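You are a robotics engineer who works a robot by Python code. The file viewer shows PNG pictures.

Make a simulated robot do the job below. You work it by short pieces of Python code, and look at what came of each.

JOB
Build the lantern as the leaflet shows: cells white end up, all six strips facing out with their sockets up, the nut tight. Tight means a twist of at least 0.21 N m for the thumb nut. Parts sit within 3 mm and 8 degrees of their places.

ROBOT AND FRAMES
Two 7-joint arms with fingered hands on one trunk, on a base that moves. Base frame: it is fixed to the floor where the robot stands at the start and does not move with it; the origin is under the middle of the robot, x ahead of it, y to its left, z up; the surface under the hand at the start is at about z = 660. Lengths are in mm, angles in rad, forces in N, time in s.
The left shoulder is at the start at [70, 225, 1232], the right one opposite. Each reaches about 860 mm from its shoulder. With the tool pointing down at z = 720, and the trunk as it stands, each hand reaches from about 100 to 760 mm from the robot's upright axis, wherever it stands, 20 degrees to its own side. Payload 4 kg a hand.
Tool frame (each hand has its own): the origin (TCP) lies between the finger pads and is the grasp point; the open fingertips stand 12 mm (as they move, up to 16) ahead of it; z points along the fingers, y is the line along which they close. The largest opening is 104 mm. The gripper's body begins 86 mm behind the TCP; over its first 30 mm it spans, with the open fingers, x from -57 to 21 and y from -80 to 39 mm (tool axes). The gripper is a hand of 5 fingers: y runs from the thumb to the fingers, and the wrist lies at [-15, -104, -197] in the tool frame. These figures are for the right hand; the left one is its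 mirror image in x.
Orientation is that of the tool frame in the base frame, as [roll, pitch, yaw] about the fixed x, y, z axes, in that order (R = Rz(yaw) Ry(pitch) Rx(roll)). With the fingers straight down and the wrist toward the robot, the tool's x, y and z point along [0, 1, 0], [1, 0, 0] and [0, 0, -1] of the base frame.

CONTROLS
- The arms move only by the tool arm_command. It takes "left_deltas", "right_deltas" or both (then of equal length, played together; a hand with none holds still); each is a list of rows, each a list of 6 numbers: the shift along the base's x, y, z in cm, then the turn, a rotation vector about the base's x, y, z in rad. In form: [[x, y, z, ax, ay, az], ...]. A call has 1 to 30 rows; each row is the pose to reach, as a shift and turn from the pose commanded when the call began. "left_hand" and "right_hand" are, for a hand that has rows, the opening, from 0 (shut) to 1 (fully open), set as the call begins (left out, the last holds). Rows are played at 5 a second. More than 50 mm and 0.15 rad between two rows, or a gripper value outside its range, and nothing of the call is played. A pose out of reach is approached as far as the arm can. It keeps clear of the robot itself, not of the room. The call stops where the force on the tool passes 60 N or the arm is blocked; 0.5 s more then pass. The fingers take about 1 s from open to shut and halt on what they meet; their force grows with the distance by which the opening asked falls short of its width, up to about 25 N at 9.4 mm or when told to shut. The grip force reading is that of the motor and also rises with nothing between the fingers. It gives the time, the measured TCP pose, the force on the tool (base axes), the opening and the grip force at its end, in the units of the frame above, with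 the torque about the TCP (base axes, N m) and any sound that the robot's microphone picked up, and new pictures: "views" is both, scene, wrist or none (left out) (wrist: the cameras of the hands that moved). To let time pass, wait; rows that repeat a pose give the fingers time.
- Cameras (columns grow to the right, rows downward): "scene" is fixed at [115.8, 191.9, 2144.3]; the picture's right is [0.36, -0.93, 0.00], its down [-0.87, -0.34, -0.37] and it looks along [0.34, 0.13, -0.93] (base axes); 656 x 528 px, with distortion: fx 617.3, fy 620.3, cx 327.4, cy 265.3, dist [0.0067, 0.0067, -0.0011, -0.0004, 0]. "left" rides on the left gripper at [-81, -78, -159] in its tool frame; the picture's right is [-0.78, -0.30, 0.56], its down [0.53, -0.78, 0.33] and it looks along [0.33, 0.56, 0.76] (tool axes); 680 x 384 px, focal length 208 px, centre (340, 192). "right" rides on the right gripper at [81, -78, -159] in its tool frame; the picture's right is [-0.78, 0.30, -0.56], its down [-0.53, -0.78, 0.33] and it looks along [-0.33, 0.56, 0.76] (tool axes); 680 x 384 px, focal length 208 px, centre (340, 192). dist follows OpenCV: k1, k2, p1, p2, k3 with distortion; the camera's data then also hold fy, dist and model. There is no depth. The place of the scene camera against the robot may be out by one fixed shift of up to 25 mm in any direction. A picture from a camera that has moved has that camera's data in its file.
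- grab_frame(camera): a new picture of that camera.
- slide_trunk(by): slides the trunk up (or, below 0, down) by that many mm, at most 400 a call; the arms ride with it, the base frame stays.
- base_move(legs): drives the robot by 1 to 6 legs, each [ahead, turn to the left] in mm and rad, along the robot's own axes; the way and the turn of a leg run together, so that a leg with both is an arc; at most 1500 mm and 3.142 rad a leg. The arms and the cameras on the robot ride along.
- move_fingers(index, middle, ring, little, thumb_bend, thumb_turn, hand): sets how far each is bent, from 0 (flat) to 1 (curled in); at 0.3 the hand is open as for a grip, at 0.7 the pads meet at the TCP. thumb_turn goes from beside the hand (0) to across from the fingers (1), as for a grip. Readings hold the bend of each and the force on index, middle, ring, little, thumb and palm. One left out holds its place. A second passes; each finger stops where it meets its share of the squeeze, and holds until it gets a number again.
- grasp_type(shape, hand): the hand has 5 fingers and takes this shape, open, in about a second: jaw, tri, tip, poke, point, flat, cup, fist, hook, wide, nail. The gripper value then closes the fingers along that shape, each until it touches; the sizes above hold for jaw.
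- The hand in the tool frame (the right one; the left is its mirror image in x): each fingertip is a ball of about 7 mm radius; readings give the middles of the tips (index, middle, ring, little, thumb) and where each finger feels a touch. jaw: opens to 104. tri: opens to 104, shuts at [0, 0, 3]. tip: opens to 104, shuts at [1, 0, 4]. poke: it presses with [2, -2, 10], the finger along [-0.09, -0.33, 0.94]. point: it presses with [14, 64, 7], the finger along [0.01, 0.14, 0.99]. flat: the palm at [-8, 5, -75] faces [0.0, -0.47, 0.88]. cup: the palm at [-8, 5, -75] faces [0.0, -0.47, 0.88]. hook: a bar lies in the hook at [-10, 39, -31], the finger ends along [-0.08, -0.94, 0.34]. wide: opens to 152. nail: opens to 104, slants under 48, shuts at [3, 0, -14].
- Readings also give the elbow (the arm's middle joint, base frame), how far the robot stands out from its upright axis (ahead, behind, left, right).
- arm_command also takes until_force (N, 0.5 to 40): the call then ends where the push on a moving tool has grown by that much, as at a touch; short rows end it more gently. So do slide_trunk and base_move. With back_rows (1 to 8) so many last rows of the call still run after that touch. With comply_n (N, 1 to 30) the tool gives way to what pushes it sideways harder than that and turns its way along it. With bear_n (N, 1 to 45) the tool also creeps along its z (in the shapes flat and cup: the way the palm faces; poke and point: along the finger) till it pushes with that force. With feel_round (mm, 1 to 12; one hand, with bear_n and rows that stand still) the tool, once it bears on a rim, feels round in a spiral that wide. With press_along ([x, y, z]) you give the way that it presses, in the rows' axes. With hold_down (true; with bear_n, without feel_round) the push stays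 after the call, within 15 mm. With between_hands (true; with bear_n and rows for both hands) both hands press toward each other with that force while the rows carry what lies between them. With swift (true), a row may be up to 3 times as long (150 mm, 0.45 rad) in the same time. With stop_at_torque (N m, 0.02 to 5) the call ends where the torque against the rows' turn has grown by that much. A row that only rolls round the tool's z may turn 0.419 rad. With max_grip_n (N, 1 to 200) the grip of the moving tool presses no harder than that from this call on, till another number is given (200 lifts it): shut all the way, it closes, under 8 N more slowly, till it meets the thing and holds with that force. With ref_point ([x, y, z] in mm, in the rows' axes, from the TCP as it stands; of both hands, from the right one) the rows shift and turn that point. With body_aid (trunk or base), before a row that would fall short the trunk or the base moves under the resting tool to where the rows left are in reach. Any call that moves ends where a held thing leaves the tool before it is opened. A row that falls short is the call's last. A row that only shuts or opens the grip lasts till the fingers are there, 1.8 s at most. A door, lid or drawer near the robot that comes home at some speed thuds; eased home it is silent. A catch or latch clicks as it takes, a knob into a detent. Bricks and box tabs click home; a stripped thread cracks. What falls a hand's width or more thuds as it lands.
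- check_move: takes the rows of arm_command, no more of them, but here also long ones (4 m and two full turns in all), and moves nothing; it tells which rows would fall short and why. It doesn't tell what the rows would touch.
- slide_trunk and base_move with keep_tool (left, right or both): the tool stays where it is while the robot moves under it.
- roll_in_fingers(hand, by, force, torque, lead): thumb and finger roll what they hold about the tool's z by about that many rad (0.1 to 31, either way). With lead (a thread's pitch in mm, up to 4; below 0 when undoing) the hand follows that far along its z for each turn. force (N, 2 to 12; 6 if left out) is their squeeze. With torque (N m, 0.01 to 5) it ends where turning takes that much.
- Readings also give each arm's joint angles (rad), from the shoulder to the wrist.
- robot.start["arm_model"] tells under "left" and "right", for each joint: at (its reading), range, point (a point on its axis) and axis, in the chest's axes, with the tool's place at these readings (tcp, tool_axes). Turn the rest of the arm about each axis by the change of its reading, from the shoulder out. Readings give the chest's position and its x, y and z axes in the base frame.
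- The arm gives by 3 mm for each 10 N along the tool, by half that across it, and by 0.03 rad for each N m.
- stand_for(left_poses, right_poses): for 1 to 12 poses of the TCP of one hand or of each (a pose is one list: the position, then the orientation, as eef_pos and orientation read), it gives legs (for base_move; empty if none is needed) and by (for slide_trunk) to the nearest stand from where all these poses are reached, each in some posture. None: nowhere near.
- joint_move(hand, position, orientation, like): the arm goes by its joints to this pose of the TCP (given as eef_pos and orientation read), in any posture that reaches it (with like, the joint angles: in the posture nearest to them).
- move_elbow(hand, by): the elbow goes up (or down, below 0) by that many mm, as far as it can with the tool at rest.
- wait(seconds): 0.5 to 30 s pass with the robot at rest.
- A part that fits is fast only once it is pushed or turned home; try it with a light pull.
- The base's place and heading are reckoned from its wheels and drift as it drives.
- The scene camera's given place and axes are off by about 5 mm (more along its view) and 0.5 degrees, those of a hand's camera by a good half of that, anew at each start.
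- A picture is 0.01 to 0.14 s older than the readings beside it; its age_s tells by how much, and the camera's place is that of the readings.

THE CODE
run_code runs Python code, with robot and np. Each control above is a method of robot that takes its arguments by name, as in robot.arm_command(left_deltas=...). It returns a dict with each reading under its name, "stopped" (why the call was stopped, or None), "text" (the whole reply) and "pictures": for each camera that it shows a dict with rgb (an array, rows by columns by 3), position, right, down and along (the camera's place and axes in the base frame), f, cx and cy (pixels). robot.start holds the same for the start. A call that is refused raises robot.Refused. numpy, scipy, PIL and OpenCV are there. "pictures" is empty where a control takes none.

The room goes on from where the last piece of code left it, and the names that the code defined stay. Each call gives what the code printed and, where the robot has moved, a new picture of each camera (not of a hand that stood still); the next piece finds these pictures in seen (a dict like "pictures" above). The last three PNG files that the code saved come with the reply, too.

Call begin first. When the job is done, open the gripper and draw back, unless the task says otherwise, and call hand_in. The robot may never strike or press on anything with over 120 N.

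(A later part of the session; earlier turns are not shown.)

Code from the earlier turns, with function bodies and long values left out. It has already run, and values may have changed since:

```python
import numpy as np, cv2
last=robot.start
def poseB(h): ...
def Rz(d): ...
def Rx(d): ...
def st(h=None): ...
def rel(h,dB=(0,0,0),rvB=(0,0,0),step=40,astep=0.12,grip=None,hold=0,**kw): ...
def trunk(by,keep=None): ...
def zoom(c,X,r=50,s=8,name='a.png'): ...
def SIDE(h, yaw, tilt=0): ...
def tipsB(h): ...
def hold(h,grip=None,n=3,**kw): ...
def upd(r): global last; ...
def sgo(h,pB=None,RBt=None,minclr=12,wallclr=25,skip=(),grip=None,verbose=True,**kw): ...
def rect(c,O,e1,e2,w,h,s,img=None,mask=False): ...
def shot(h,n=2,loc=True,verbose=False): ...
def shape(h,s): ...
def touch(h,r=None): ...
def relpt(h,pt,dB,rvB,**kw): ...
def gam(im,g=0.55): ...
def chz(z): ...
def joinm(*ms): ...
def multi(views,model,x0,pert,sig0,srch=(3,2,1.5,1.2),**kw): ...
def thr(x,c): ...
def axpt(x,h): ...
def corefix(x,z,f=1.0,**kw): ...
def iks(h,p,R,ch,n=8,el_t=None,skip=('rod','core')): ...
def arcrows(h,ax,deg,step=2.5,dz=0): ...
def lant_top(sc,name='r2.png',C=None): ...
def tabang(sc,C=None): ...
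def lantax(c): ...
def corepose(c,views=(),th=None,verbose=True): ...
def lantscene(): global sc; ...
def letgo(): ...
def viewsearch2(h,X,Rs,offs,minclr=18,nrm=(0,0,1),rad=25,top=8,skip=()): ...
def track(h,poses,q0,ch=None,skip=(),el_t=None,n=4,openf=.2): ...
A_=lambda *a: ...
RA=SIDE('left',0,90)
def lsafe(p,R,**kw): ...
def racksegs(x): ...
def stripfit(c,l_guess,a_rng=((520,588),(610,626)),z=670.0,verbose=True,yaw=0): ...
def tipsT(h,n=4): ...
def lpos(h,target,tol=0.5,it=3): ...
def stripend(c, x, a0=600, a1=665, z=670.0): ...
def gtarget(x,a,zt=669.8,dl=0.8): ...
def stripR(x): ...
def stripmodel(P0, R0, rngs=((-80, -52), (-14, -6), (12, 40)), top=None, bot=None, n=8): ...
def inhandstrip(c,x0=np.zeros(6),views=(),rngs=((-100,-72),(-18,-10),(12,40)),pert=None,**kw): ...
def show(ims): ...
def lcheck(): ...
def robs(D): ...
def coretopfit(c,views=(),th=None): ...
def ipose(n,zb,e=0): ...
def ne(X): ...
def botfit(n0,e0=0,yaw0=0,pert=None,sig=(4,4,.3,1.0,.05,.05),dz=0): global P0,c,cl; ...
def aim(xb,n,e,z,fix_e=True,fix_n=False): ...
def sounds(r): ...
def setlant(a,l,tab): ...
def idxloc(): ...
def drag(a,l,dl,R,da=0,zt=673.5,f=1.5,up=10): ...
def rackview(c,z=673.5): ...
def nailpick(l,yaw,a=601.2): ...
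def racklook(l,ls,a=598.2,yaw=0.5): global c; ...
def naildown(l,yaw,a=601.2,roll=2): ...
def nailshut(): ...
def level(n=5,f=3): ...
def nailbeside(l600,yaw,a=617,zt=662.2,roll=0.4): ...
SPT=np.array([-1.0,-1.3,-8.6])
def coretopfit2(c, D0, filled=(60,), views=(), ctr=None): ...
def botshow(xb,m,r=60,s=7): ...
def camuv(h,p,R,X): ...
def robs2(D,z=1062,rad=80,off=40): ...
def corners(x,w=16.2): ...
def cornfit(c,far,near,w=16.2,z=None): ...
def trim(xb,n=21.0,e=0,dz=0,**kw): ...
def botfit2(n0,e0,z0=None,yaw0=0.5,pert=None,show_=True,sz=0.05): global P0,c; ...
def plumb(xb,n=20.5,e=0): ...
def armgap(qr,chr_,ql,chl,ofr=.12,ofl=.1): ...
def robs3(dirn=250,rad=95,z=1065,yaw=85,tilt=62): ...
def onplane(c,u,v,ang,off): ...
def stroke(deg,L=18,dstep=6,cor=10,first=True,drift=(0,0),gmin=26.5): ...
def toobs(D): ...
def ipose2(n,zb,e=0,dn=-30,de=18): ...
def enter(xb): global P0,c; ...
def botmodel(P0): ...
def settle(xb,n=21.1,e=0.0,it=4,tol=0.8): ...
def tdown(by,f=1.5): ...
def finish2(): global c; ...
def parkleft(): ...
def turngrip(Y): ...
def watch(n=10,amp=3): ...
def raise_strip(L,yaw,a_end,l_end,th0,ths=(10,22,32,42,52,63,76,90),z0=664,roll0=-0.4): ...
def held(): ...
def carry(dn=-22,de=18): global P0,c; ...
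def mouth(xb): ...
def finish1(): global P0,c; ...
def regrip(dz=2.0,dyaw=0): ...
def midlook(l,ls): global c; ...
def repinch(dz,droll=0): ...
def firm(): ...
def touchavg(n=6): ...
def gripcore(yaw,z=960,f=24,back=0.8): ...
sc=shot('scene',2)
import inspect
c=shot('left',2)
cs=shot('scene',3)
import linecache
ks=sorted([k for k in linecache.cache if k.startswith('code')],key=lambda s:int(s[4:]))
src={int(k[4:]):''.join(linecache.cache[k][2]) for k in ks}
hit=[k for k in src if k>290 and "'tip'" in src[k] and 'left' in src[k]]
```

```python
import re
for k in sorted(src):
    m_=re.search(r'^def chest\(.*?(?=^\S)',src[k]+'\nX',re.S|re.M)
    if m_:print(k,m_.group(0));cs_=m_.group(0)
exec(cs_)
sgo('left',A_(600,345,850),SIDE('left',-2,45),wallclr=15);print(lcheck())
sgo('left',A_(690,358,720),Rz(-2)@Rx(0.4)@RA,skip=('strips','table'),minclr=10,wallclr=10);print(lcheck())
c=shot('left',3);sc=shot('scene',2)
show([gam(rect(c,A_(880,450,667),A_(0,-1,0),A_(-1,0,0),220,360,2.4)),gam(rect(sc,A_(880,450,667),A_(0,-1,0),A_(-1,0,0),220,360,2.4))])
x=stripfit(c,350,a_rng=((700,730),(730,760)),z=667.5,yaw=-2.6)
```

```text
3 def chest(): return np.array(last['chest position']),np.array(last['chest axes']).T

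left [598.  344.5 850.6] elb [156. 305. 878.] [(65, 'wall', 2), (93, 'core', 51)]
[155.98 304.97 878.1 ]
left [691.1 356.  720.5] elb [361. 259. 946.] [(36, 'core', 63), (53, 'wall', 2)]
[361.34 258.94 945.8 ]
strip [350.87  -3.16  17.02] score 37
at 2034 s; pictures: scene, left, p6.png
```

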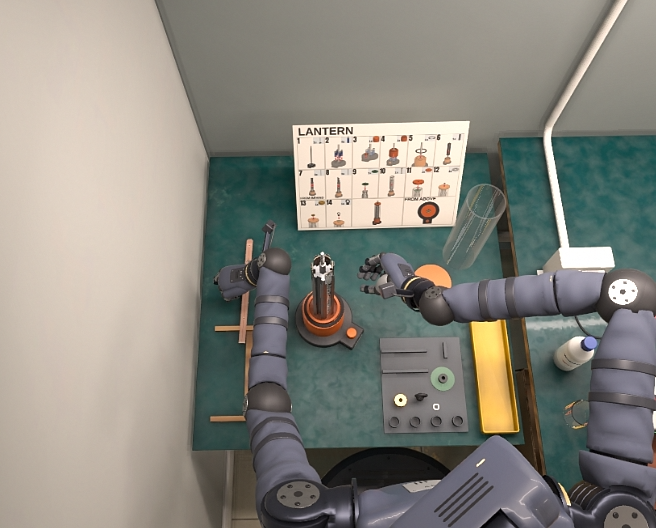

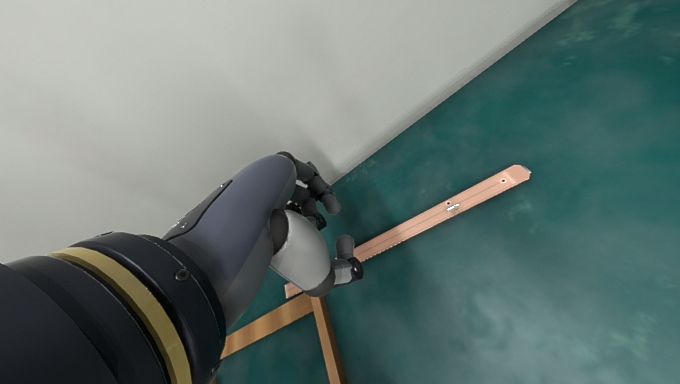

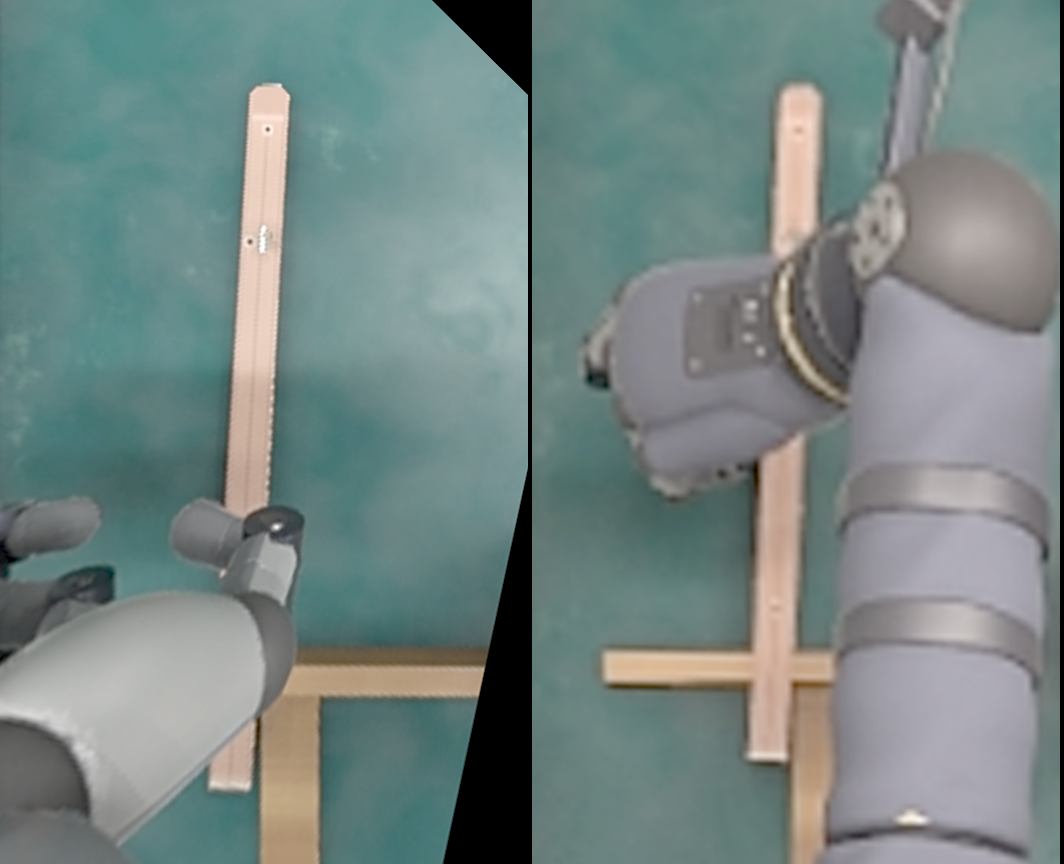

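```python
G=nailbeside(350.87,-3.16,a=706,zt=658.0,roll=5.0);print(lcheck())
r=hold('left',0.0,n=6,max_grip_n=5);touch('left');T=touchavg(6)
```

```text
left [703.3 347.3 667.7] elb [393. 232. 966.] [(11, 'core', 63), (32, 'rod', 63)]
[701.3 344.9 664.9] roll 5.0
None [705.7 346.2 659.3] [703.  345.5 658. ]
[] gap 22.2 ff [0.0, 0.1, 0.0, 0.0, 0.0, 0.0] tips [-1.3, 18.0, -12.2] [-2.8, -20.3, -15.0]
roll 5.0 [[707.9 363.  673. ]
 [707.3 324.6 672.5]]
[401.99 228.45 975.8 ]
['left_touch: [[-3.4, 6.7, -9.2], -, -, -, [-3.3, -8.8, -10.9]]'] gap 10.1 ff [5.8, 0.0, 0.1, 0.1, 5.4, 0.0] tips [-3.5, 13.0, -12.8] [-3.3, -14.5, -16.3]
[[ -3.    6.9 -10.4]
 [ -2.9  -8.7 -11.1]] 10.1 [5.8, 0.1, 0.1, 0.0, 5.7, 0.0]
at 2045 s; pictures: scene, left
```

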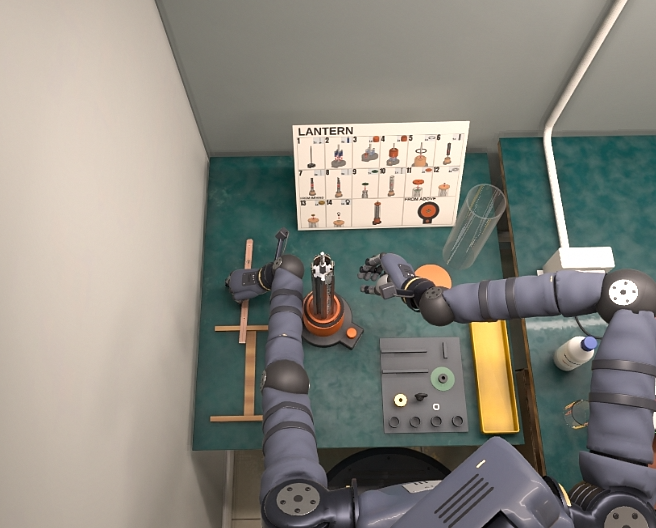

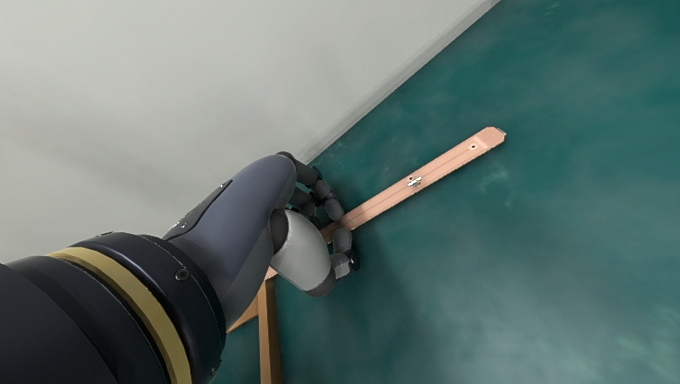

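```python
r=rel('left',[0,0,5],step=2,hold=1);touch('left');held()
r=rel('left',[-10,14,0],step=4,hold=1,until_force=3);touch('left');held()
def dwell(n=4,m=8):
    for k in range(n):touchavg(m);print('   tips',((tipsB('left')-poseB('left')[0])@poseB('left')[1])[[0,4]].round(1).tolist(),last['left_finger_force']);held()
dwell(2,6)
r=hold('left',0.0,n=4,max_grip_n=9);touch('left')
dwell(4,8)
```

```text
['left_touch: [[-1.9, 5.8, -9.4], -, -, -, [-5.4, -9.6, -9.0]]'] gap 10.1 ff [4.9, 0.0, 0.0, 0.1, 7.0, 0.1] tips [-2.9, 10.7, -13.9] [-2.6, -13.5, -14.6]
['left_touch: [[-1.7, 6.7, -10.6], -, -, -, [-4.5, -10.1, -9.0]]'] gap 9.9 ff [5.8, 0.0, 0.0, 0.0, 6.7, 0.0] tips [-2.9, 10.7, -13.9] [-2.6, -13.5, -14.6]
[[-1.8  6.1 -9. ]
 [-4.8 -8.9 -9. ]] 9.7 [6.4, 0.1, 0.1, 0.1, 6.2, 0.1]
   tips [[-3.0, 11.6, -12.9], [-2.6, -13.5, -14.6]] 4.3
[[-2.2  6.2 -9.2]
 [-5.  -9.  -9.2]] 9.7 [7.0, 0.1, 0.1, 0.0, 7.3, 0.0]
   tips [[-3.9, 10.6, -13.0], [-2.6, -13.5, -14.6]] 4.9
['left_touch: [[-2.6, 5.5, -8.9], -, -, -, [-4.7, -9.2, -9.6]]'] gap 9.7 ff [6.9, 0.0, 0.1, 0.0, 7.4, 0.0] tips [-3.9, 10.6, -13.0] [-2.6, -13.5, -14.6]
[[-2.2  6.1 -9. ]
 [-4.8 -9.  -9.1]] 9.7 [6.8, 0.1, 0.1, 0.0, 7.4, 0.0]
   tips [[-3.9, 10.6, -13.0], [-2.6, -13.5, -14.6]] 5.6
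[[-2.   5.9 -8.5]
 [-5.2 -8.8 -8.8]] 9.7 [6.9, 0.0, 0.0, 0.0, 7.5, 0.0]
   tips [[-3.9, 10.6, -13.0], [-2.6, -13.5, -14.6]] 4.9
[[-1.9  5.7 -9. ]
 [-4.9 -9.  -9. ]] 9.7 [6.9, 0.1, 0.1, 0.0, 7.4, 0.0]
   tips [[-3.9, 10.6, -13.0], [-2.6, -13.5, -14.6]] 5.2
[[-2.   6.1 -9.1]
 [-5.  -8.7 -9.1]] 9.7 [6.9, 0.1, 0.0, 0.0, 7.3, 0.0]
   tips [[-3.9, 10.6, -13.0], [-2.6, -13.5, -14.6]] 5.0
at 2071 s; pictures: scene, left
```

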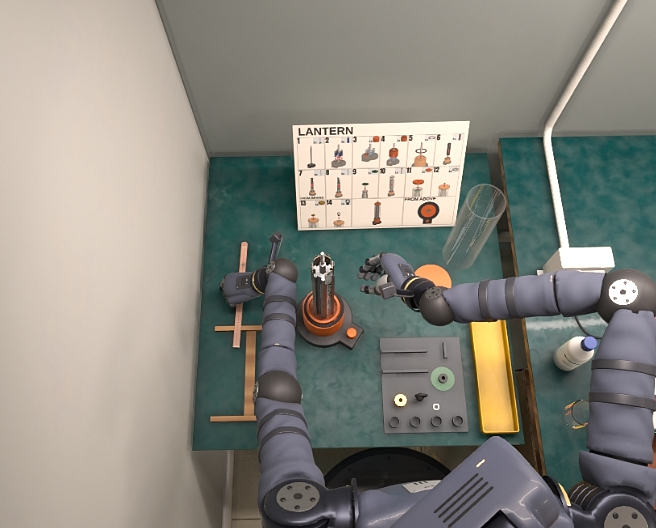

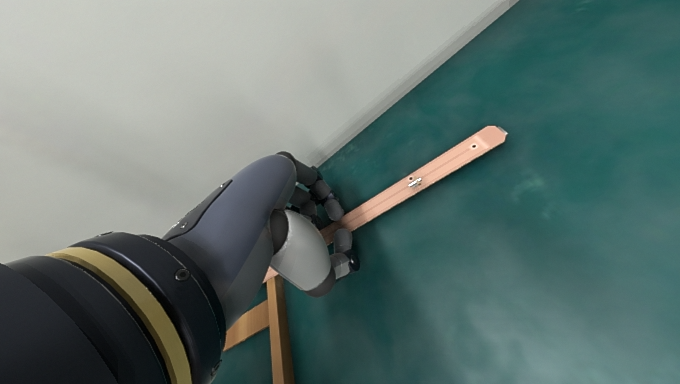

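```python
for k in range(3):
    for by in(12,-12):r=upd(robot.slide_trunk(by=float(by),keep_tool='right',until_force=15));print(r['stopped'],r['left_finger_force'],r['left_finger forces'])
    dwell(1,4)
r=hold('left',0.0,n=8,max_grip_n=12);touch('left')
dwell(2,6)
```

```text
None 4.9 [7.4, 0.0, 0.0, 0.0, 5.9, 0.1]
None 5.3 [7.0, 0.1, 0.0, 0.0, 8.3, 0.0]
[[-2.2  5.8 -8.9]
 [-5.  -8.8 -8.8]] 9.7 [6.8, 0.0, 0.0, 0.1, 8.2, 0.0]
   tips [[-3.9, 10.6, -13.0], [-2.6, -13.5, -14.6]] 4.6
None 4.3 [8.1, 0.0, 0.0, 0.0, 6.3, 0.1]
None 5.1 [9.2, 0.1, 0.0, 0.0, 8.2, 0.0]
[[-1.9  6.1 -9.7]
 [-4.7 -9.1 -9. ]] 10.2 [6.5, 0.0, 0.0, 0.1, 7.5, 0.0]
   tips [[-3.1, 11.0, -14.1], [-1.4, -14.0, -14.9]] 5.4
None 5.2 [6.7, 0.0, 0.0, 0.1, 6.9, 0.1]
None 4.7 [7.9, 0.1, 0.1, 0.1, 9.4, 0.0]
[[-2.8  7.2 -8.8]
 [-6.  -9.2 -9.9]] 10.1 [8.3, 0.0, 0.1, 0.0, 10.4, 0.0]
   tips [[-3.6, 11.6, -13.6], [-2.9, -13.4, -16.1]] 5.3
['left_touch: [[-1.8, 6.9, -9.6], -, -, -, [-5.0, -8.8, -9.8]]'] gap 10.1 ff [9.0, 0.0, 0.0, 0.0, 13.8, 0.1] tips [-3.1, 11.0, -14.1] [-2.9, -13.4, -16.1]
[[ -2.1   7.1  -8.8]
 [ -5.2  -9.  -10.1]] 10.1 [8.9, 0.1, 0.0, 0.1, 13.8, 0.0]
   tips [[-3.1, 11.0, -14.1], [-2.9, -13.4, -16.1]] 4.8
[[-2.1  6.1 -8.8]
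 [-5.1 -9.6 -9.1]] 9.3 [5.7, 0.1, 0.0, 0.0, 13.3, 0.0]
   tips [[-3.4, 11.4, -14.1], [-2.5, -14.7, -14.4]] 4.8
at 2093 s; pictures: scene
```

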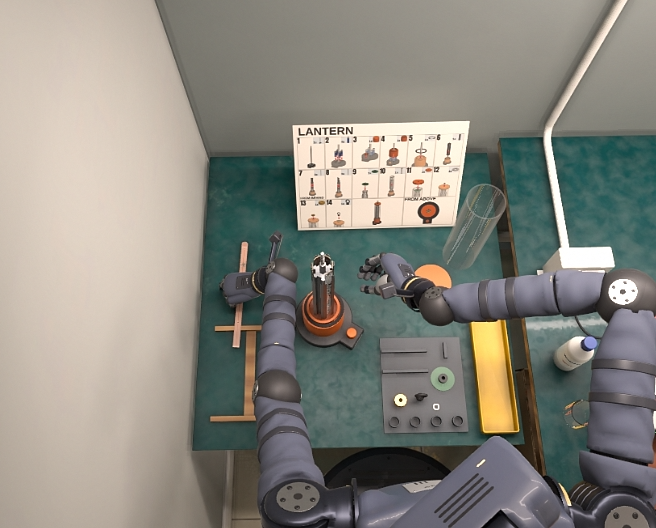

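```python
r=hold('left',0.04,n=6,max_grip_n=9);touch('left');print(r['left_finger_force'])
dwell(2,5)
r=hold('left',0.0,n=6,max_grip_n=9);touch('left');print(r['left_finger_force'])
dwell(2,5)
print(r['text'])
```

```text
['left_touch: [[-2.5, 6.1, -10.1], -, -, -, [-4.8, -10.0, -10.0]]'] gap 10.4 ff [7.2, 0.0, 0.1, 0.0, 11.0, 0.1] tips [-3.4, 11.4, -14.1] [-3.8, -15.0, -15.8]
5.0
[[ -2.3   5.9  -9.9]
 [ -4.8 -10.1  -9.8]] 10.4 [7.2, 0.0, 0.0, 0.1, 11.0, 0.1]
   tips [[-3.4, 11.4, -14.1], [-3.8, -15.0, -15.8]] 5.1
[[ -1.8   6.1  -9.7]
 [ -5.1 -10.1  -9.9]] 10.4 [7.2, 0.0, 0.1, 0.0, 11.0, 0.0]
   tips [[-3.4, 11.4, -14.1], [-3.8, -15.0, -15.8]] 5.8
['left_touch: [[-1.8, 5.1, -10.0], -, -, -, [-4.8, -10.1, -9.9]]'] gap 10.4 ff [7.1, 0.0, 0.1, 0.0, 11.0, 0.0] tips [-3.4, 11.4, -14.1] [-3.8, -15.0, -15.8]
5.0
[[ -2.4   6.  -10. ]
 [ -4.7  -9.9  -9.7]] 10.5 [7.2, 0.0, 0.0, 0.0, 11.1, 0.0]
   tips [[-3.4, 11.4, -14.1], [-3.8, -15.0, -15.8]] 5.0
[[ -2.    6.  -10.2]
 [ -4.8 -10.   -9.9]] 10.5 [7.1, 0.1, 0.0, 0.1, 10.9, 0.0]
   tips [[-3.4, 11.4, -14.1], [-3.8, -15.0, -15.8]] 5.0
clock: 2100.8
left_eef_pos: [504.5, 598.0, 663.2]
left_orientation: [3.055, -0.002, -2.807]
left_ft_force: [-0.1, -1.1, -0.2]
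left_mean force: [0.16, 0.06, 0.25]
left_wrist_torque: [-0.03, 0.01, -0.02]
left_finger_gap: 10.4
left_finger_force: 5.0
left_shape: nail
left_bend: [0.74, 0.97, 0.99, 1.0, 0.5, 1.0]
left_finger forces: [7.1, 0.0, 0.1, 0.0, 11.0, 0.0]
left_fingertips: [[-3.4, 11.4, -14.1], [8.4, -2.9, -54.0], [25.3, -6.3, -61.3], [36.4, -6.7, -67.2], [-3.8, -15.0, -15.8]]
left_touch: [[-1.8, 5.1, -10.0], -, -, -, [-4.8, -10.1, -9.9]]
left_joint angles: [0.721, 0.182, -0.325, 0.583, -0.393, -1.335, 1.756]
left_elbow: [261.5, 369.3, 960.0]
right_eef_pos: [551.5, 292.5, 929.3]
right_orientation: [3.137, -0.611, 1.96]
right_ft_force: [-0.5, -0.7, 0.1]
right_mean force: [-0.1, 0.07, 0.02]
right_wrist_torque: [0.0, 0.03, -0.02]
right_finger_gap: 13.7
right_finger_force: 0.0
right_shape: jaw
right_bend: [0.66, 0.65, 0.65, 0.65, 0.65, 1.0]
right_finger forces: [0.1, 0.0, 0.0, 0.1, 0.1, 0.1]
right_fingertips: [[5.9, 13.4, 4.4], [-11.6, 13.1, 4.2], [-26.8, 13.5, 0.0], [-41.7, 16.2, -12.1], [0.1, -14.5, 3.2]]
right_joint angles: [1.761, 0.248, -2.142, 1.805, 0.553, -0.682, 2.459]
right_elbow: [557.0, -123.9, 1241.5]
left joints allow a turn about the tool's z of: [2.443, -0.175]
trunk travel left (down, up): [-685.0, 255.0]
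robot x, y, heading: [88.3, 2.6, 0.382]
stands out: [637.0, 270.0, 451.0, 359.0]
chest position: [88.7, 0.9, 1193.1]
chest axes: [[0.9274, 0.374, -0.0002], [-0.374, 0.9274, -0.0001], [0.0001, 0.0001, 1.0]]
stops so far: 1
at 2106 s; pictures: scene
```

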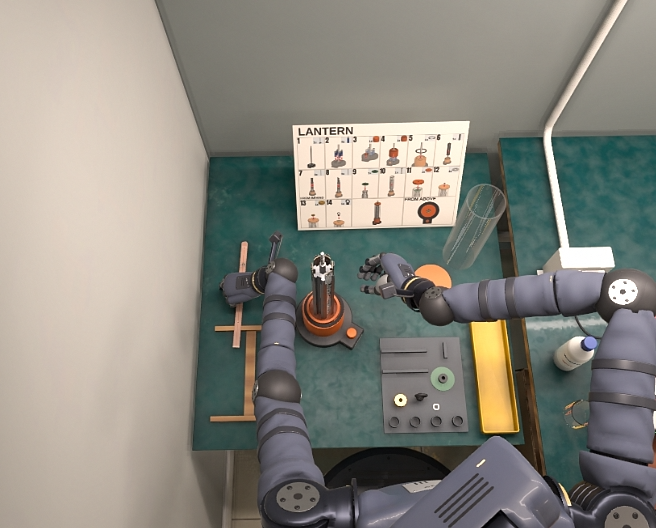

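```python
r=rel('left',[0,6,22],step=5,hold=1);touch('left');held()
p,R=poseB('left');P0=p+R@SPT
R1=Rz(0.5)@Rx(0.5)@RA
r=sgo('left',A_(600,369,P0[2])-R1@SPT,R1,skip=('strips','table'),minclr=8,wallclr=5,step=10,astep=0.03);touch('left');held()
r=sgo('left',A_(499,369,P0[2])-R1@SPT,R1,skip=('strips','table'),minclr=8,wallclr=5,step=10,astep=0.03);touch('left');held();print(lcheck())
c=shot('left',2);show([gam(rect(c,A_(700,450,poseB('left')[0][2]+9),A_(0,-1,0),A_(-1,0,0),200,380,2.2))])
```

```text
['left_touch: [[-1.9, 6.1, -10.3], -, -, -, [-5.3, -10.0, -9.8]]'] gap 10.5 ff [8.1, 0.1, 0.1, 0.0, 7.7, 0.0] tips [-3.4, 11.4, -14.1] [-3.8, -15.0, -15.8]
left [597.  369.8 684.9] elb [277. 286. 898.] [(43, 'wall', 2), (52, 'core', 65)]
['left_touch: [[-2.4, 6.2, -9.7], -, -, -, [-4.8, -10.4, -10.2]]'] gap 10.5 ff [7.8, 0.0, 0.0, 0.0, 8.2, 0.0] tips [-3.4, 11.4, -14.1] [-3.8, -15.0, -15.8]
left [498.9 370.3 685.3] elb [177. 308. 882.] [(42, 'wall', 2), (96, 'core', 51)]
['left_touch: [[-1.5, 6.2, -10.1], -, -, -, [-5.1, -9.4, -9.8]]'] gap 10.5 ff [7.7, 0.0, 0.0, 0.1, 8.7, 0.0] tips [-3.4, 11.4, -14.1] [-3.8, -15.0, -15.8]
[177.26 307.77 882.3 ]
at 2112 s; pictures: scene, left, p0.png
```

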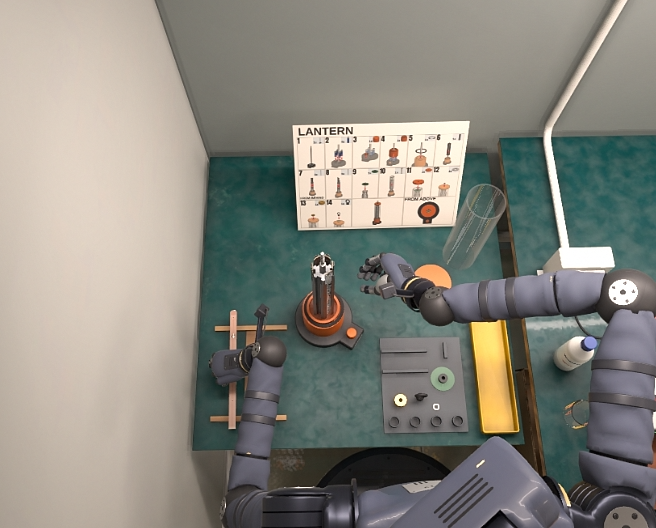

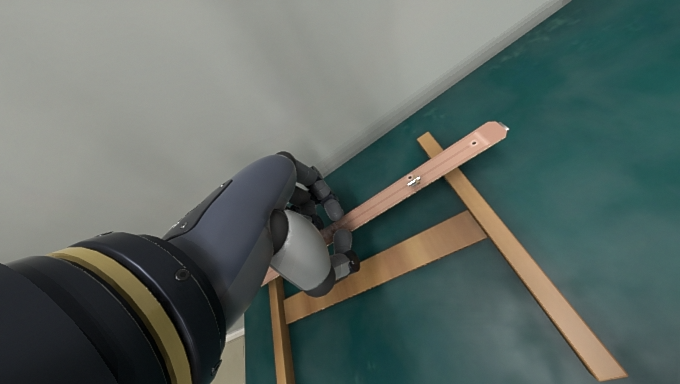

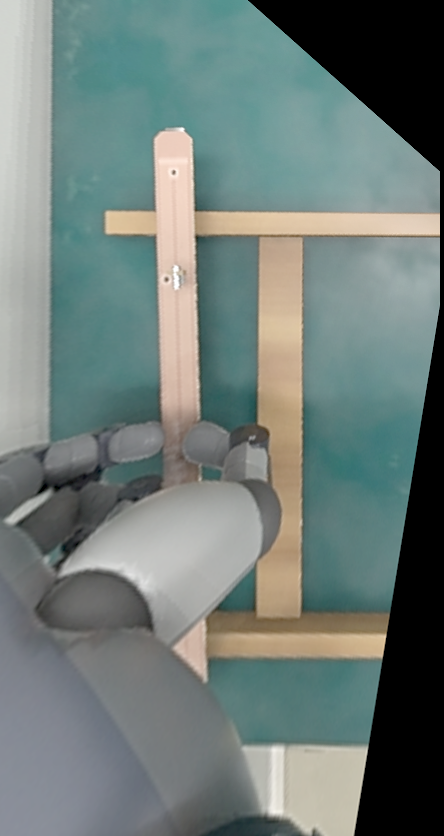

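```python
p,R=poseB('left')
r=rel('left',[-2,0,668-p[2]],step=4,until_force=1.5,hold=1);print(r['stopped'],poseB('left')[0].round(1));touch('left')
p,R=poseB('left')
r=rel('left',[0,0,663.0-p[2]],step=1.0,until_force=1.2,hold=1);print(r['stopped'],poseB('left')[0].round(1));touch('left')
r=hold('left',0.22,n=4,max_grip_n=5);sounds(r);touch('left')
r=rel('left',[0,0,25],step=8,until_force=3);print(r['stopped'])
o=midlook(380,[(369,1)]);print(o)
```

```text
None [496.8 370.2 667.7]
['left_touch: [[-1.5, 6.1, -9.7], -, -, -, [-4.0, -10.8, -9.8]]'] gap 10.5 ff [7.7, 0.0, 0.0, 0.1, 8.7, 0.1] tips [-3.4, 11.4, -14.1] [-3.8, -15.0, -15.8]
  >> stopped in row 6 (left hand): the force on the tool changed by as much as was asked; the commanded pose now lies on the row's line, as far along as the tool got
stopped in row 6 (left hand): the force on the tool changed by as much as was asked; the commanded pose now lies on the row's line, as far along as the tool got [496.6 370.2 664.2]
['left_touch: [[-2.3, 6.2, -10.5], -, -, -, [-5.0, -10.5, -10.0]]'] gap 11.0 ff [7.0, 0.1, 0.1, 0.0, 12.1, 0.0] tips [-3.4, 11.4, -14.1] [-3.8, -15.0, -15.8]
[] gap 22.9 ff [0.0, 0.1, 0.1, 0.1, 0.0, 0.1] tips [-2.2, 18.9, -14.3] [-3.3, -19.3, -14.8]
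None
left [491.3 379.3 700.9] elb [168. 319. 885.] [(27, 'wall', 2), (109, 'core', 51)]
strip [368.49   0.44  16.73] score 37
[array([368.49,   0.44,  16.73])]
at 2119 s; pictures: scene, left, p1.png
```

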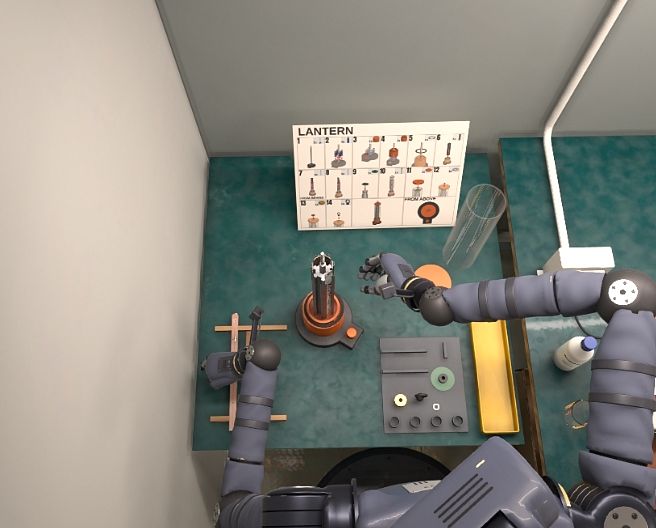

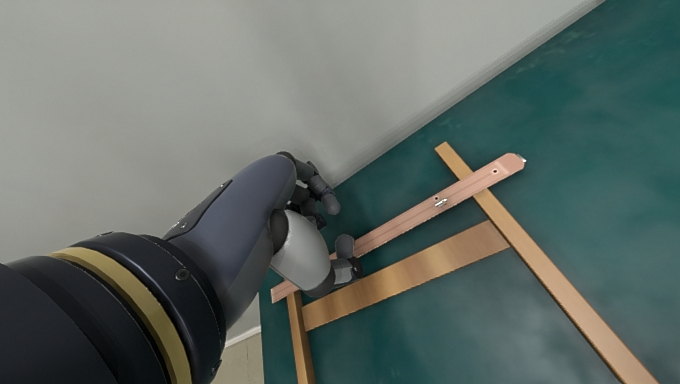

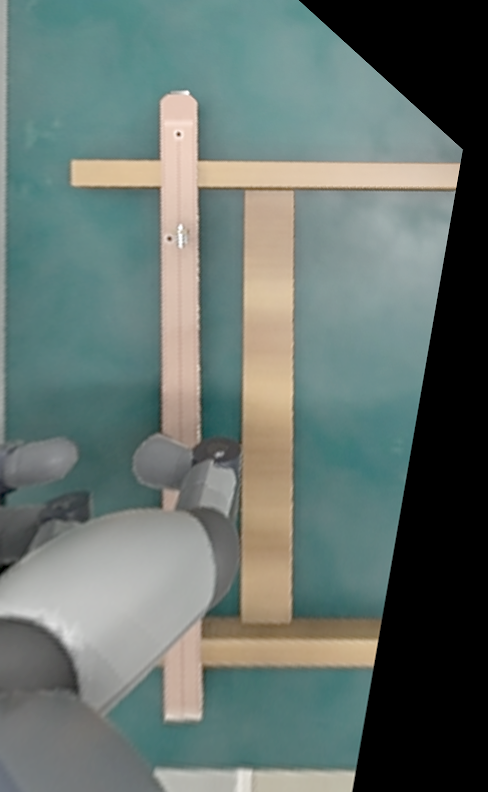

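```python
sgo('left',A_(490,365,720),Rz(0.5)@Rx(0)@RA,skip=('strips','table'),minclr=5,wallclr=5,step=15)
shape('left','tip');r=hold('left',0.23,n=5);touch('left')
p,R=poseB('left');TL=(tipsB('left')-p)@R;print(TL.round(1))
Rf=Rz(0.5)@Rx(-11)@RA;mid=(TL[0]+TL[4])/2
G=A_(490,367.7,672.2)-Rf@mid;G[2]+=0.7;print(G,(G+TL@Rf.T).round(1))
sgo('left',G+[0,0,16],Rf,skip=('strips','table'),minclr=5,wallclr=5,step=10,until_force=3)
lpos('left',G+[0,0,14],tol=0.6)
r=rel('left',G-poseB('left')[0],step=1.5,until_force=1.5,hold=2);print(r['stopped']);touch('left');print(tipsB('left')[[0,4]].round(1))
if not r['stopped']:
    r=hold('left',0.0,n=7,max_grip_n=5);touch('left');st('left');print(tipsB('left')[[0,4]].round(1))
c=shot('left',2);p,R=poseB('left');show([gam(zoom(c,p+[45,0,0],r=110,s=4,name=None))])
```

```text
left [487.3 364.9 720.7] elb [167. 311. 887.] [(43, 'wall', 2), (95, 'core', 51)]
[] gap 23.8 ff [0.1, 0.0, 0.0, 0.0, 0.0, 0.1] tips [0.4, 19.7, 4.1] [-0.4, -19.9, 2.7]
[[  0.4  19.7   4.1]
 [  9.1  -5.1 -46.5]
 [ 24.8  -6.9 -56.7]
 [ 35.9  -7.8 -61.7]
 [ -0.4 -19.9   2.7]]
[489.99 368.45 676.22] [[489.4 387.  668.4]
 [480.9 372.2 722.8]
 [465.2 372.3 733.2]
 [454.1 372.2 738.3]
 [490.6 348.4 677.4]]
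left [488.9 369.5 690.9] elb [165. 316. 886.] [(32, 'wall', 2), (131, 'core', 51)]
None
[] gap 23.8 ff [0.0, 0.0, 0.0, 0.0, 0.0, 0.1] tips [0.4, 19.7, 4.1] [-0.4, -19.9, 2.7]
[[488.  385.7 668.2]
 [489.2 347.1 677.2]]
['left_touch: [[-0.4, 0.6, 1.6], -, -, -, [-0.4, -1.9, 2.2]]'] gap 6.2 ff [2.2, 0.1, 0.1, 0.0, 2.7, 0.0] tips [-2.2, 5.6, 3.7] [-0.5, -7.4, 1.9]
left B [488.6  367.22 676.4 ] z [0.0, -0.192, -0.981] y [-0.011, 0.981, -0.192] F [0.21 0.24 1.3 ] T [-0.01, -0.02, 0.01] gap 6.2 gf 5.0 ff [2.2, 0.1, 0.1, 0.0, 2.7, 0.0] elb [166.08 313.46 884.3 ] q [-0.04, 0.38, -0.0, 1.7, -0.07, -1.68, 1.59]
[[490.7 372.  671.7]
 [489.2 359.6 676. ]]
at 2132 s; pictures: scene, left, p2.png
```

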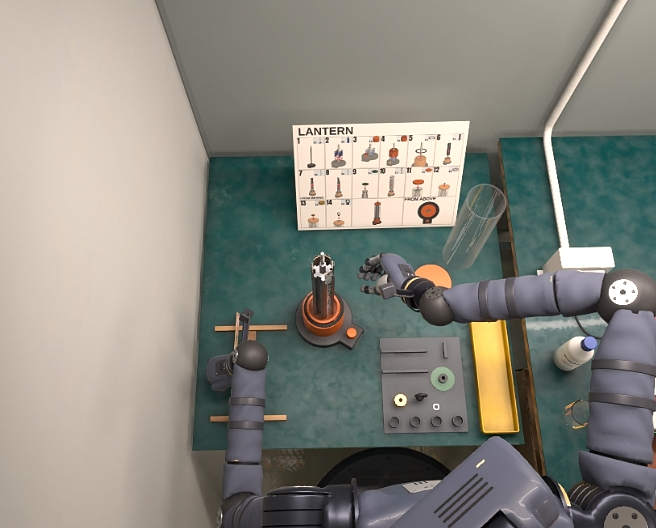

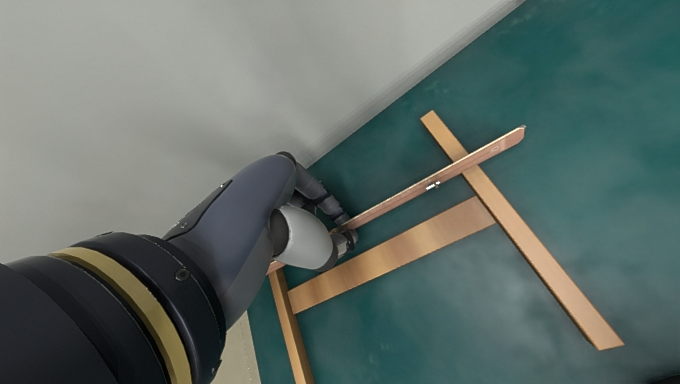

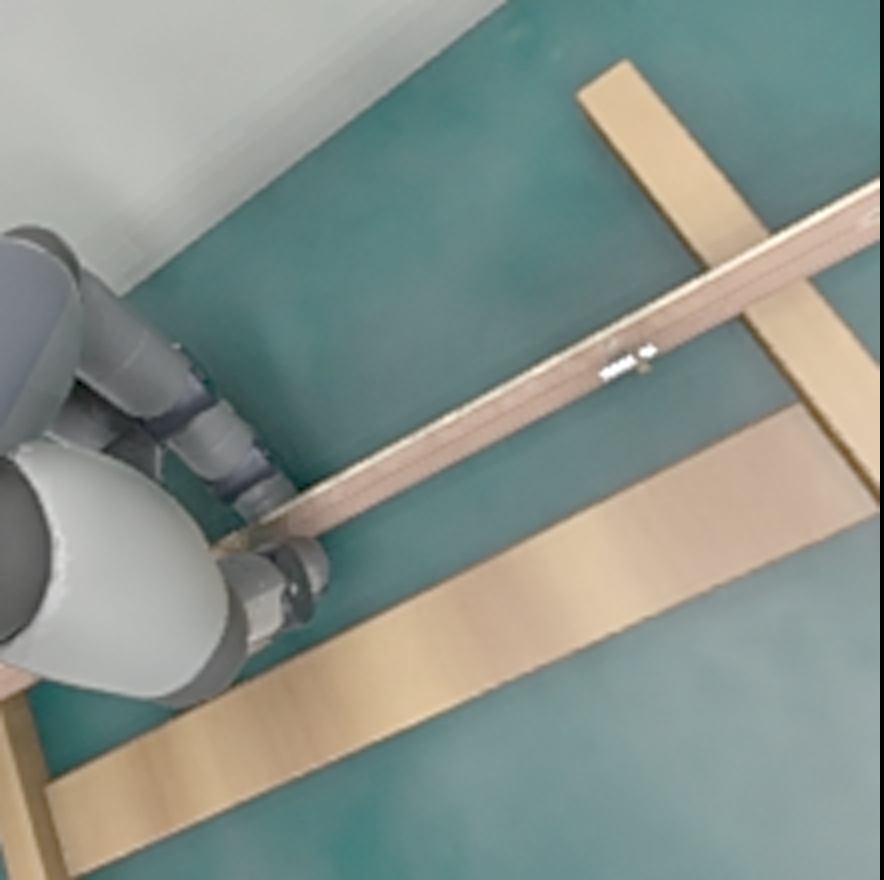

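```python
r=hold('left',0.0,n=4,max_grip_n=9);touch('left')
p,R=poseB('left');Pe=A_(p[0],367.0,672.3)
r=relpt('left',Pe,[0,0,0.8],np.radians(31)*np.array([1,0.009,0]),step=5,astep=0.04,until_force=3,hold=1);print(r['stopped']);touch('left');st('left');print(tipsB('left')[[0,4]].round(1))
c=shot('left',2);p,R=poseB('left');show([gam(zoom(c,p+[45,0,0],r=110,s=4,name=None))])
```

```text
['left_touch: [[-2.0, 0.1, 3.1], -, -, -, [-1.1, -2.5, 3.6]]'] gap 2.6 ff [6.8, 0.1, 0.0, 0.0, 7.1, 0.0] tips [-2.0, 3.4, 3.1] [-0.5, -7.4, 1.9]
None
['left_touch: [[-2.8, -0.4, 2.8], -, -, -, [-1.2, -2.6, 2.2]]'] gap 3.9 ff [7.3, 0.0, 0.1, 0.1, 7.3, 0.0] tips [-2.0, 3.4, 3.1] [-0.5, -7.4, 1.9]
left B [488.23 363.15 676.1 ] z [-0.004, 0.342, -0.94] y [-0.008, 0.94, 0.342] F [-0.21 -2.08  1.1 ] T [-0.01, 0.03, -0.04] gap 3.9 gf 9.1 ff [7.3, 0.0, 0.1, 0.1, 7.3, 0.0] elb [180.55 290.3  880.6 ] q [0.03, 0.33, -0.34, 1.55, -0.63, -1.79, 1.84]
[[490.2 367.4 674.3]
 [488.8 356.9 671.8]]
at 2136 s; pictures: scene, left, p3.png
```

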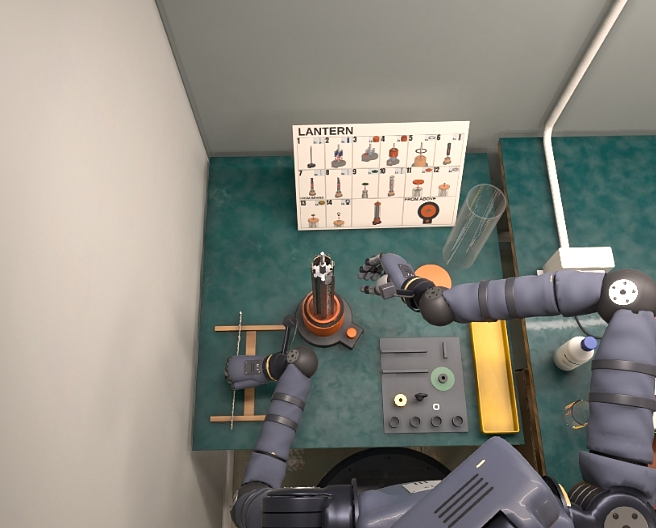

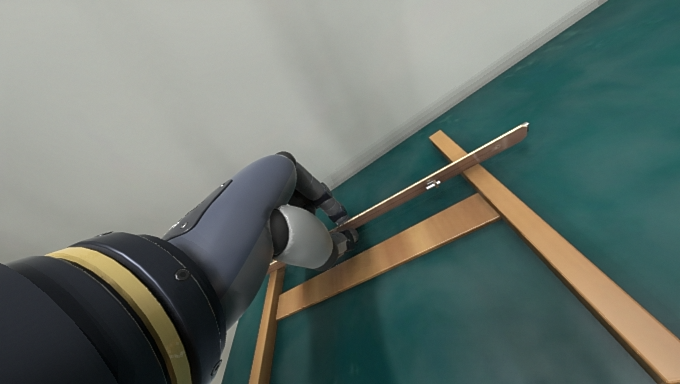

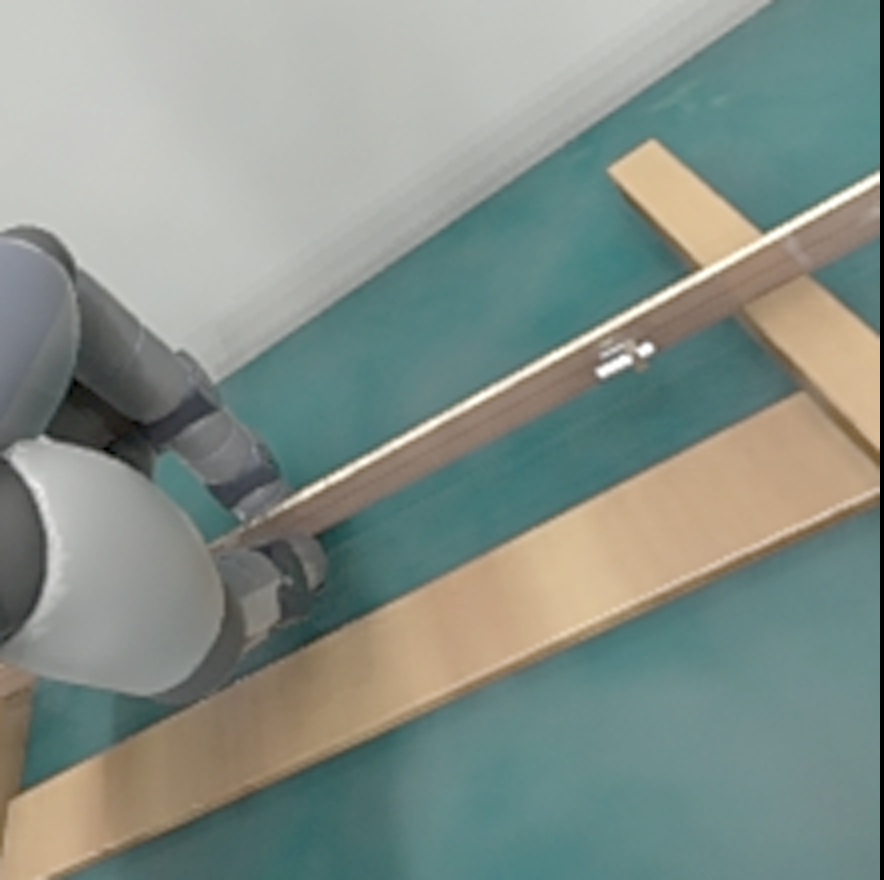

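```python
r=hold('left',0.16,n=4);touch('left');print(tipsB('left')[[0,4]].round(1))
r=rel('left',[0,-3,3.5],step=1.5,until_force=2)
r=hold('left',0.30,n=4);touch('left');print(tipsB('left')[[0,4]].round(1))
r=rel('left',[0,-3,0],step=1.5,until_force=2);touch('left');print(tipsB('left')[[0,4]].round(1))
c=shot('left',2);p,R=poseB('left');show([gam(zoom(c,p+[45,0,0],r=110,s=4,name=None))])
```

```text
['left_touch: [-, -, -, -, [-3.6, -18.3, 11.2]]'] gap 15.1 ff [0.0, 0.0, 0.0, 0.1, 2.0, 0.0] tips [-0.8, 15.1, 4.5] [0.0, -16.2, 2.7]
[[489.2 379.2 677.5]
 [488.7 349.1 668.5]]
['left_touch: [-, -, -, -, [-5.0, -26.3, 9.8]]'] gap 30.7 ff [0.0, 0.1, 0.1, 0.1, 6.2, 0.1] tips [0.4, 22.6, 4.0] [0.5, -21.1, 1.8]
[[486.9 384.7 686.1]
 [487.3 342.9 673.2]]
['left_touch: [-, -, -, -, [-4.2, -24.9, 13.0]]'] gap 30.4 ff [0.0, 0.1, 0.2, 0.0, 7.9, 0.0] tips [0.4, 22.6, 4.0] [0.5, -21.8, 2.8]
[[487.7 382.6 687.2]
 [488.3 340.5 673.1]]
at 2142 s; pictures: scene, left, p4.png
```

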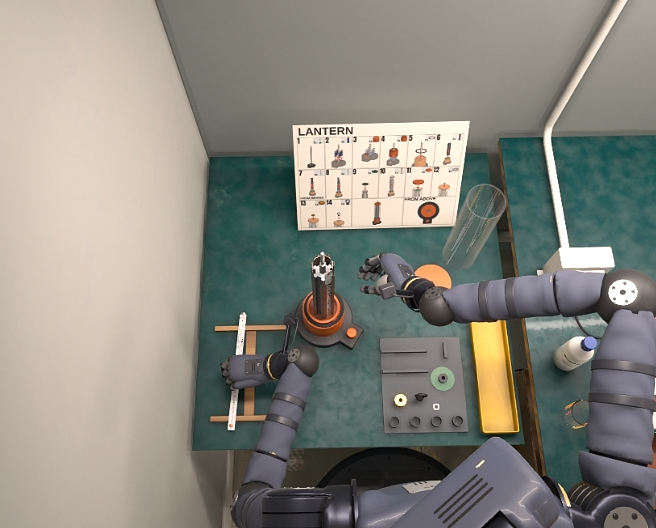

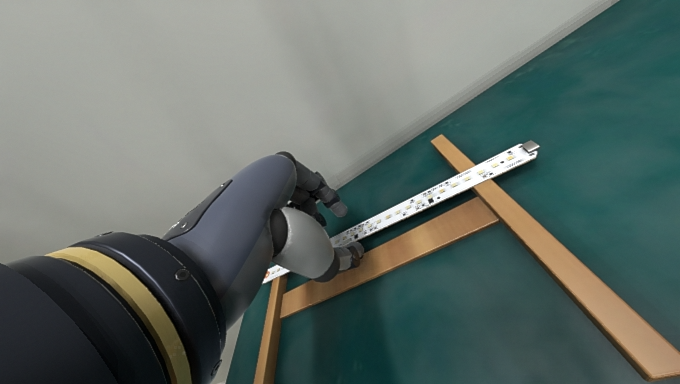

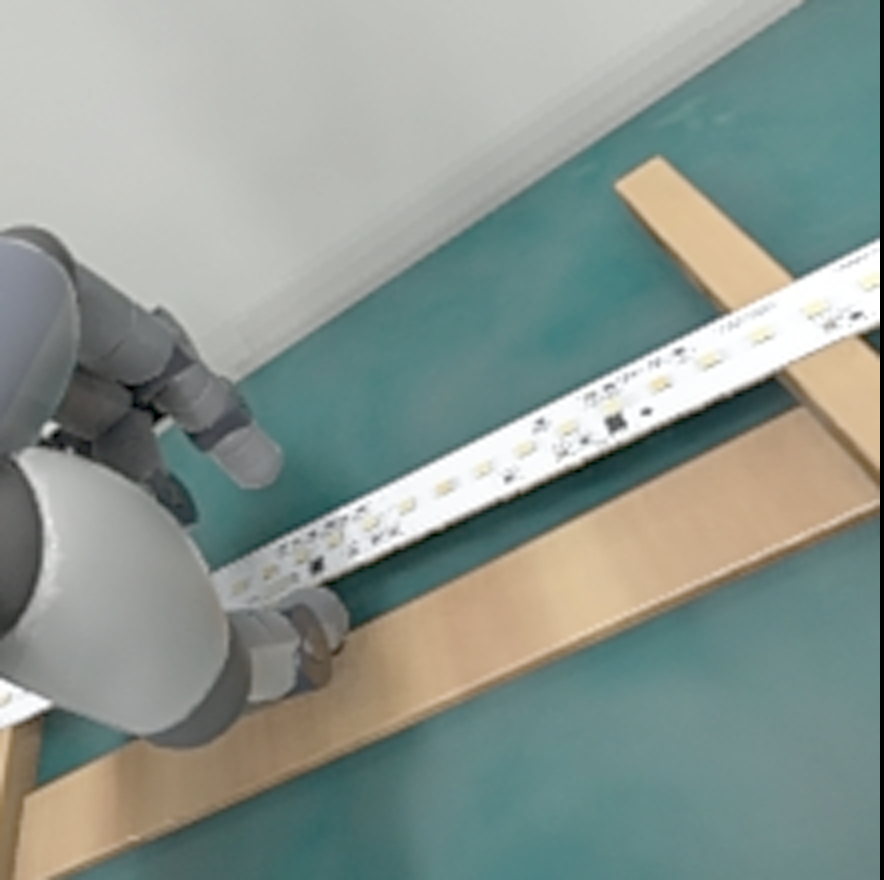

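```python
r=rel('left',[0,-1,5],step=1.5);touch('left')
r=rel('left',[0,-5,30],step=5);touch('left')
sgo('left',A_(520,360,725),Rz(0)@Rx(0)@RA,skip=('strips','table'),minclr=5,wallclr=5,step=15,astep=0.08)
shape('left','nail');hold('left',0.22,n=4,max_grip_n=5)
o=racklook(366,[(350,-3.5)],yaw=0)
```

```text
['left_touch: [-, -, -, -, [-4.5, -35.2, 12.2]]'] gap 35.6 ff [0.0, 0.0, 0.0, 0.0, 3.0, 0.0] tips [0.4, 22.6, 4.0] [-0.1, -30.7, 4.1]
[] gap 30.2 ff [0.0, 0.0, 0.0, 0.0, 0.1, 0.1] tips [0.4, 22.6, 4.0] [0.5, -24.5, 2.6]
left [520.1 361.4 724.6] elb [197. 276. 871.] [(44, 'wall', 2), (84, 'core', 51)]
left [599.  365.4 690. ] elb [273. 262. 891.] [(44, 'wall', 2), (45, 'core', 65)]
strip [351.24  -4.32  16.85] score 22
at 2154 s; pictures: scene, left, p5.png
```

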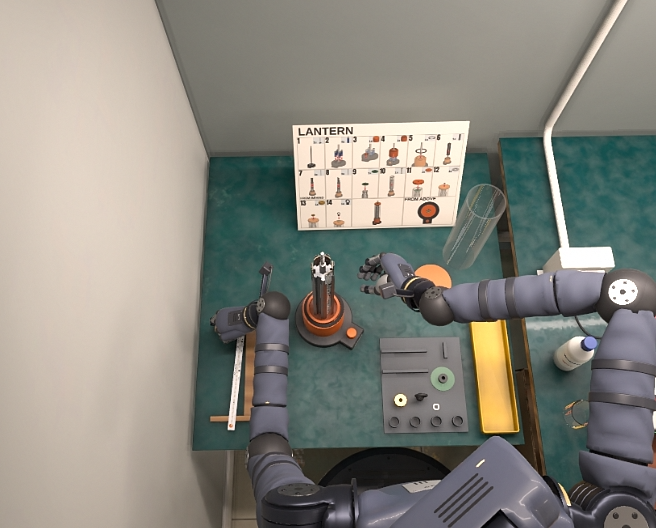

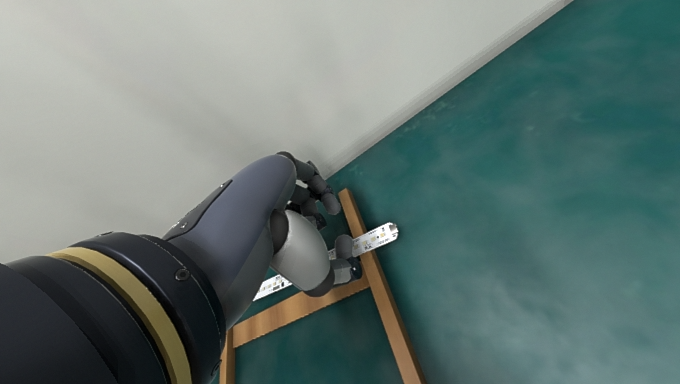

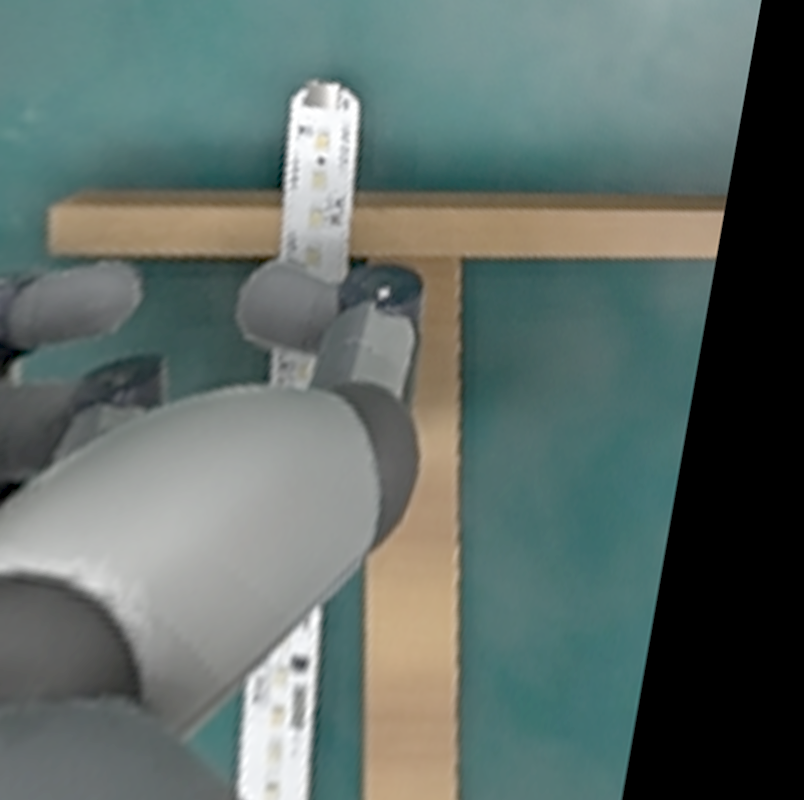

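```python
G=nailbeside(351.24,-4.0,a=620,zt=662.0,roll=4.0);print(lcheck())
r=hold('left',0.0,n=6,max_grip_n=5);touch('left');T=touchavg(6)
```

```text
left [616.3 351.  673.7] elb [287. 253. 895.] [(21, 'core', 65), (41, 'rod', 65)]
[617.3 349.6 671.1] roll 4.0
None [617.  351.  661.4] [617.  350.3 662. ]
[] gap 22.9 ff [0.0, 0.0, 0.1, 0.0, 0.0, 0.0] tips [-3.0, 18.7, -13.8] [-1.7, -18.7, -15.2]
roll 4.0 [[621.2 368.4 676.5]
 [617.5 331.2 675.3]]
[288.91 255.37 896.2 ]
['left_touch: [[-4.1, 7.1, -8.0], -, -, -, [-2.9, -8.6, -9.5]]'] gap 9.1 ff [6.6, 0.0, 0.1, 0.0, 4.4, 0.1] tips [-3.2, 11.1, -12.8] [-2.4, -14.1, -15.0]
[[-3.8  7.3 -8. ]
 [-2.9 -9.2 -8.8]] 9.1 [6.7, 0.0, 0.0, 0.1, 4.6, 0.1]
at 2164 s; pictures: scene, left
```

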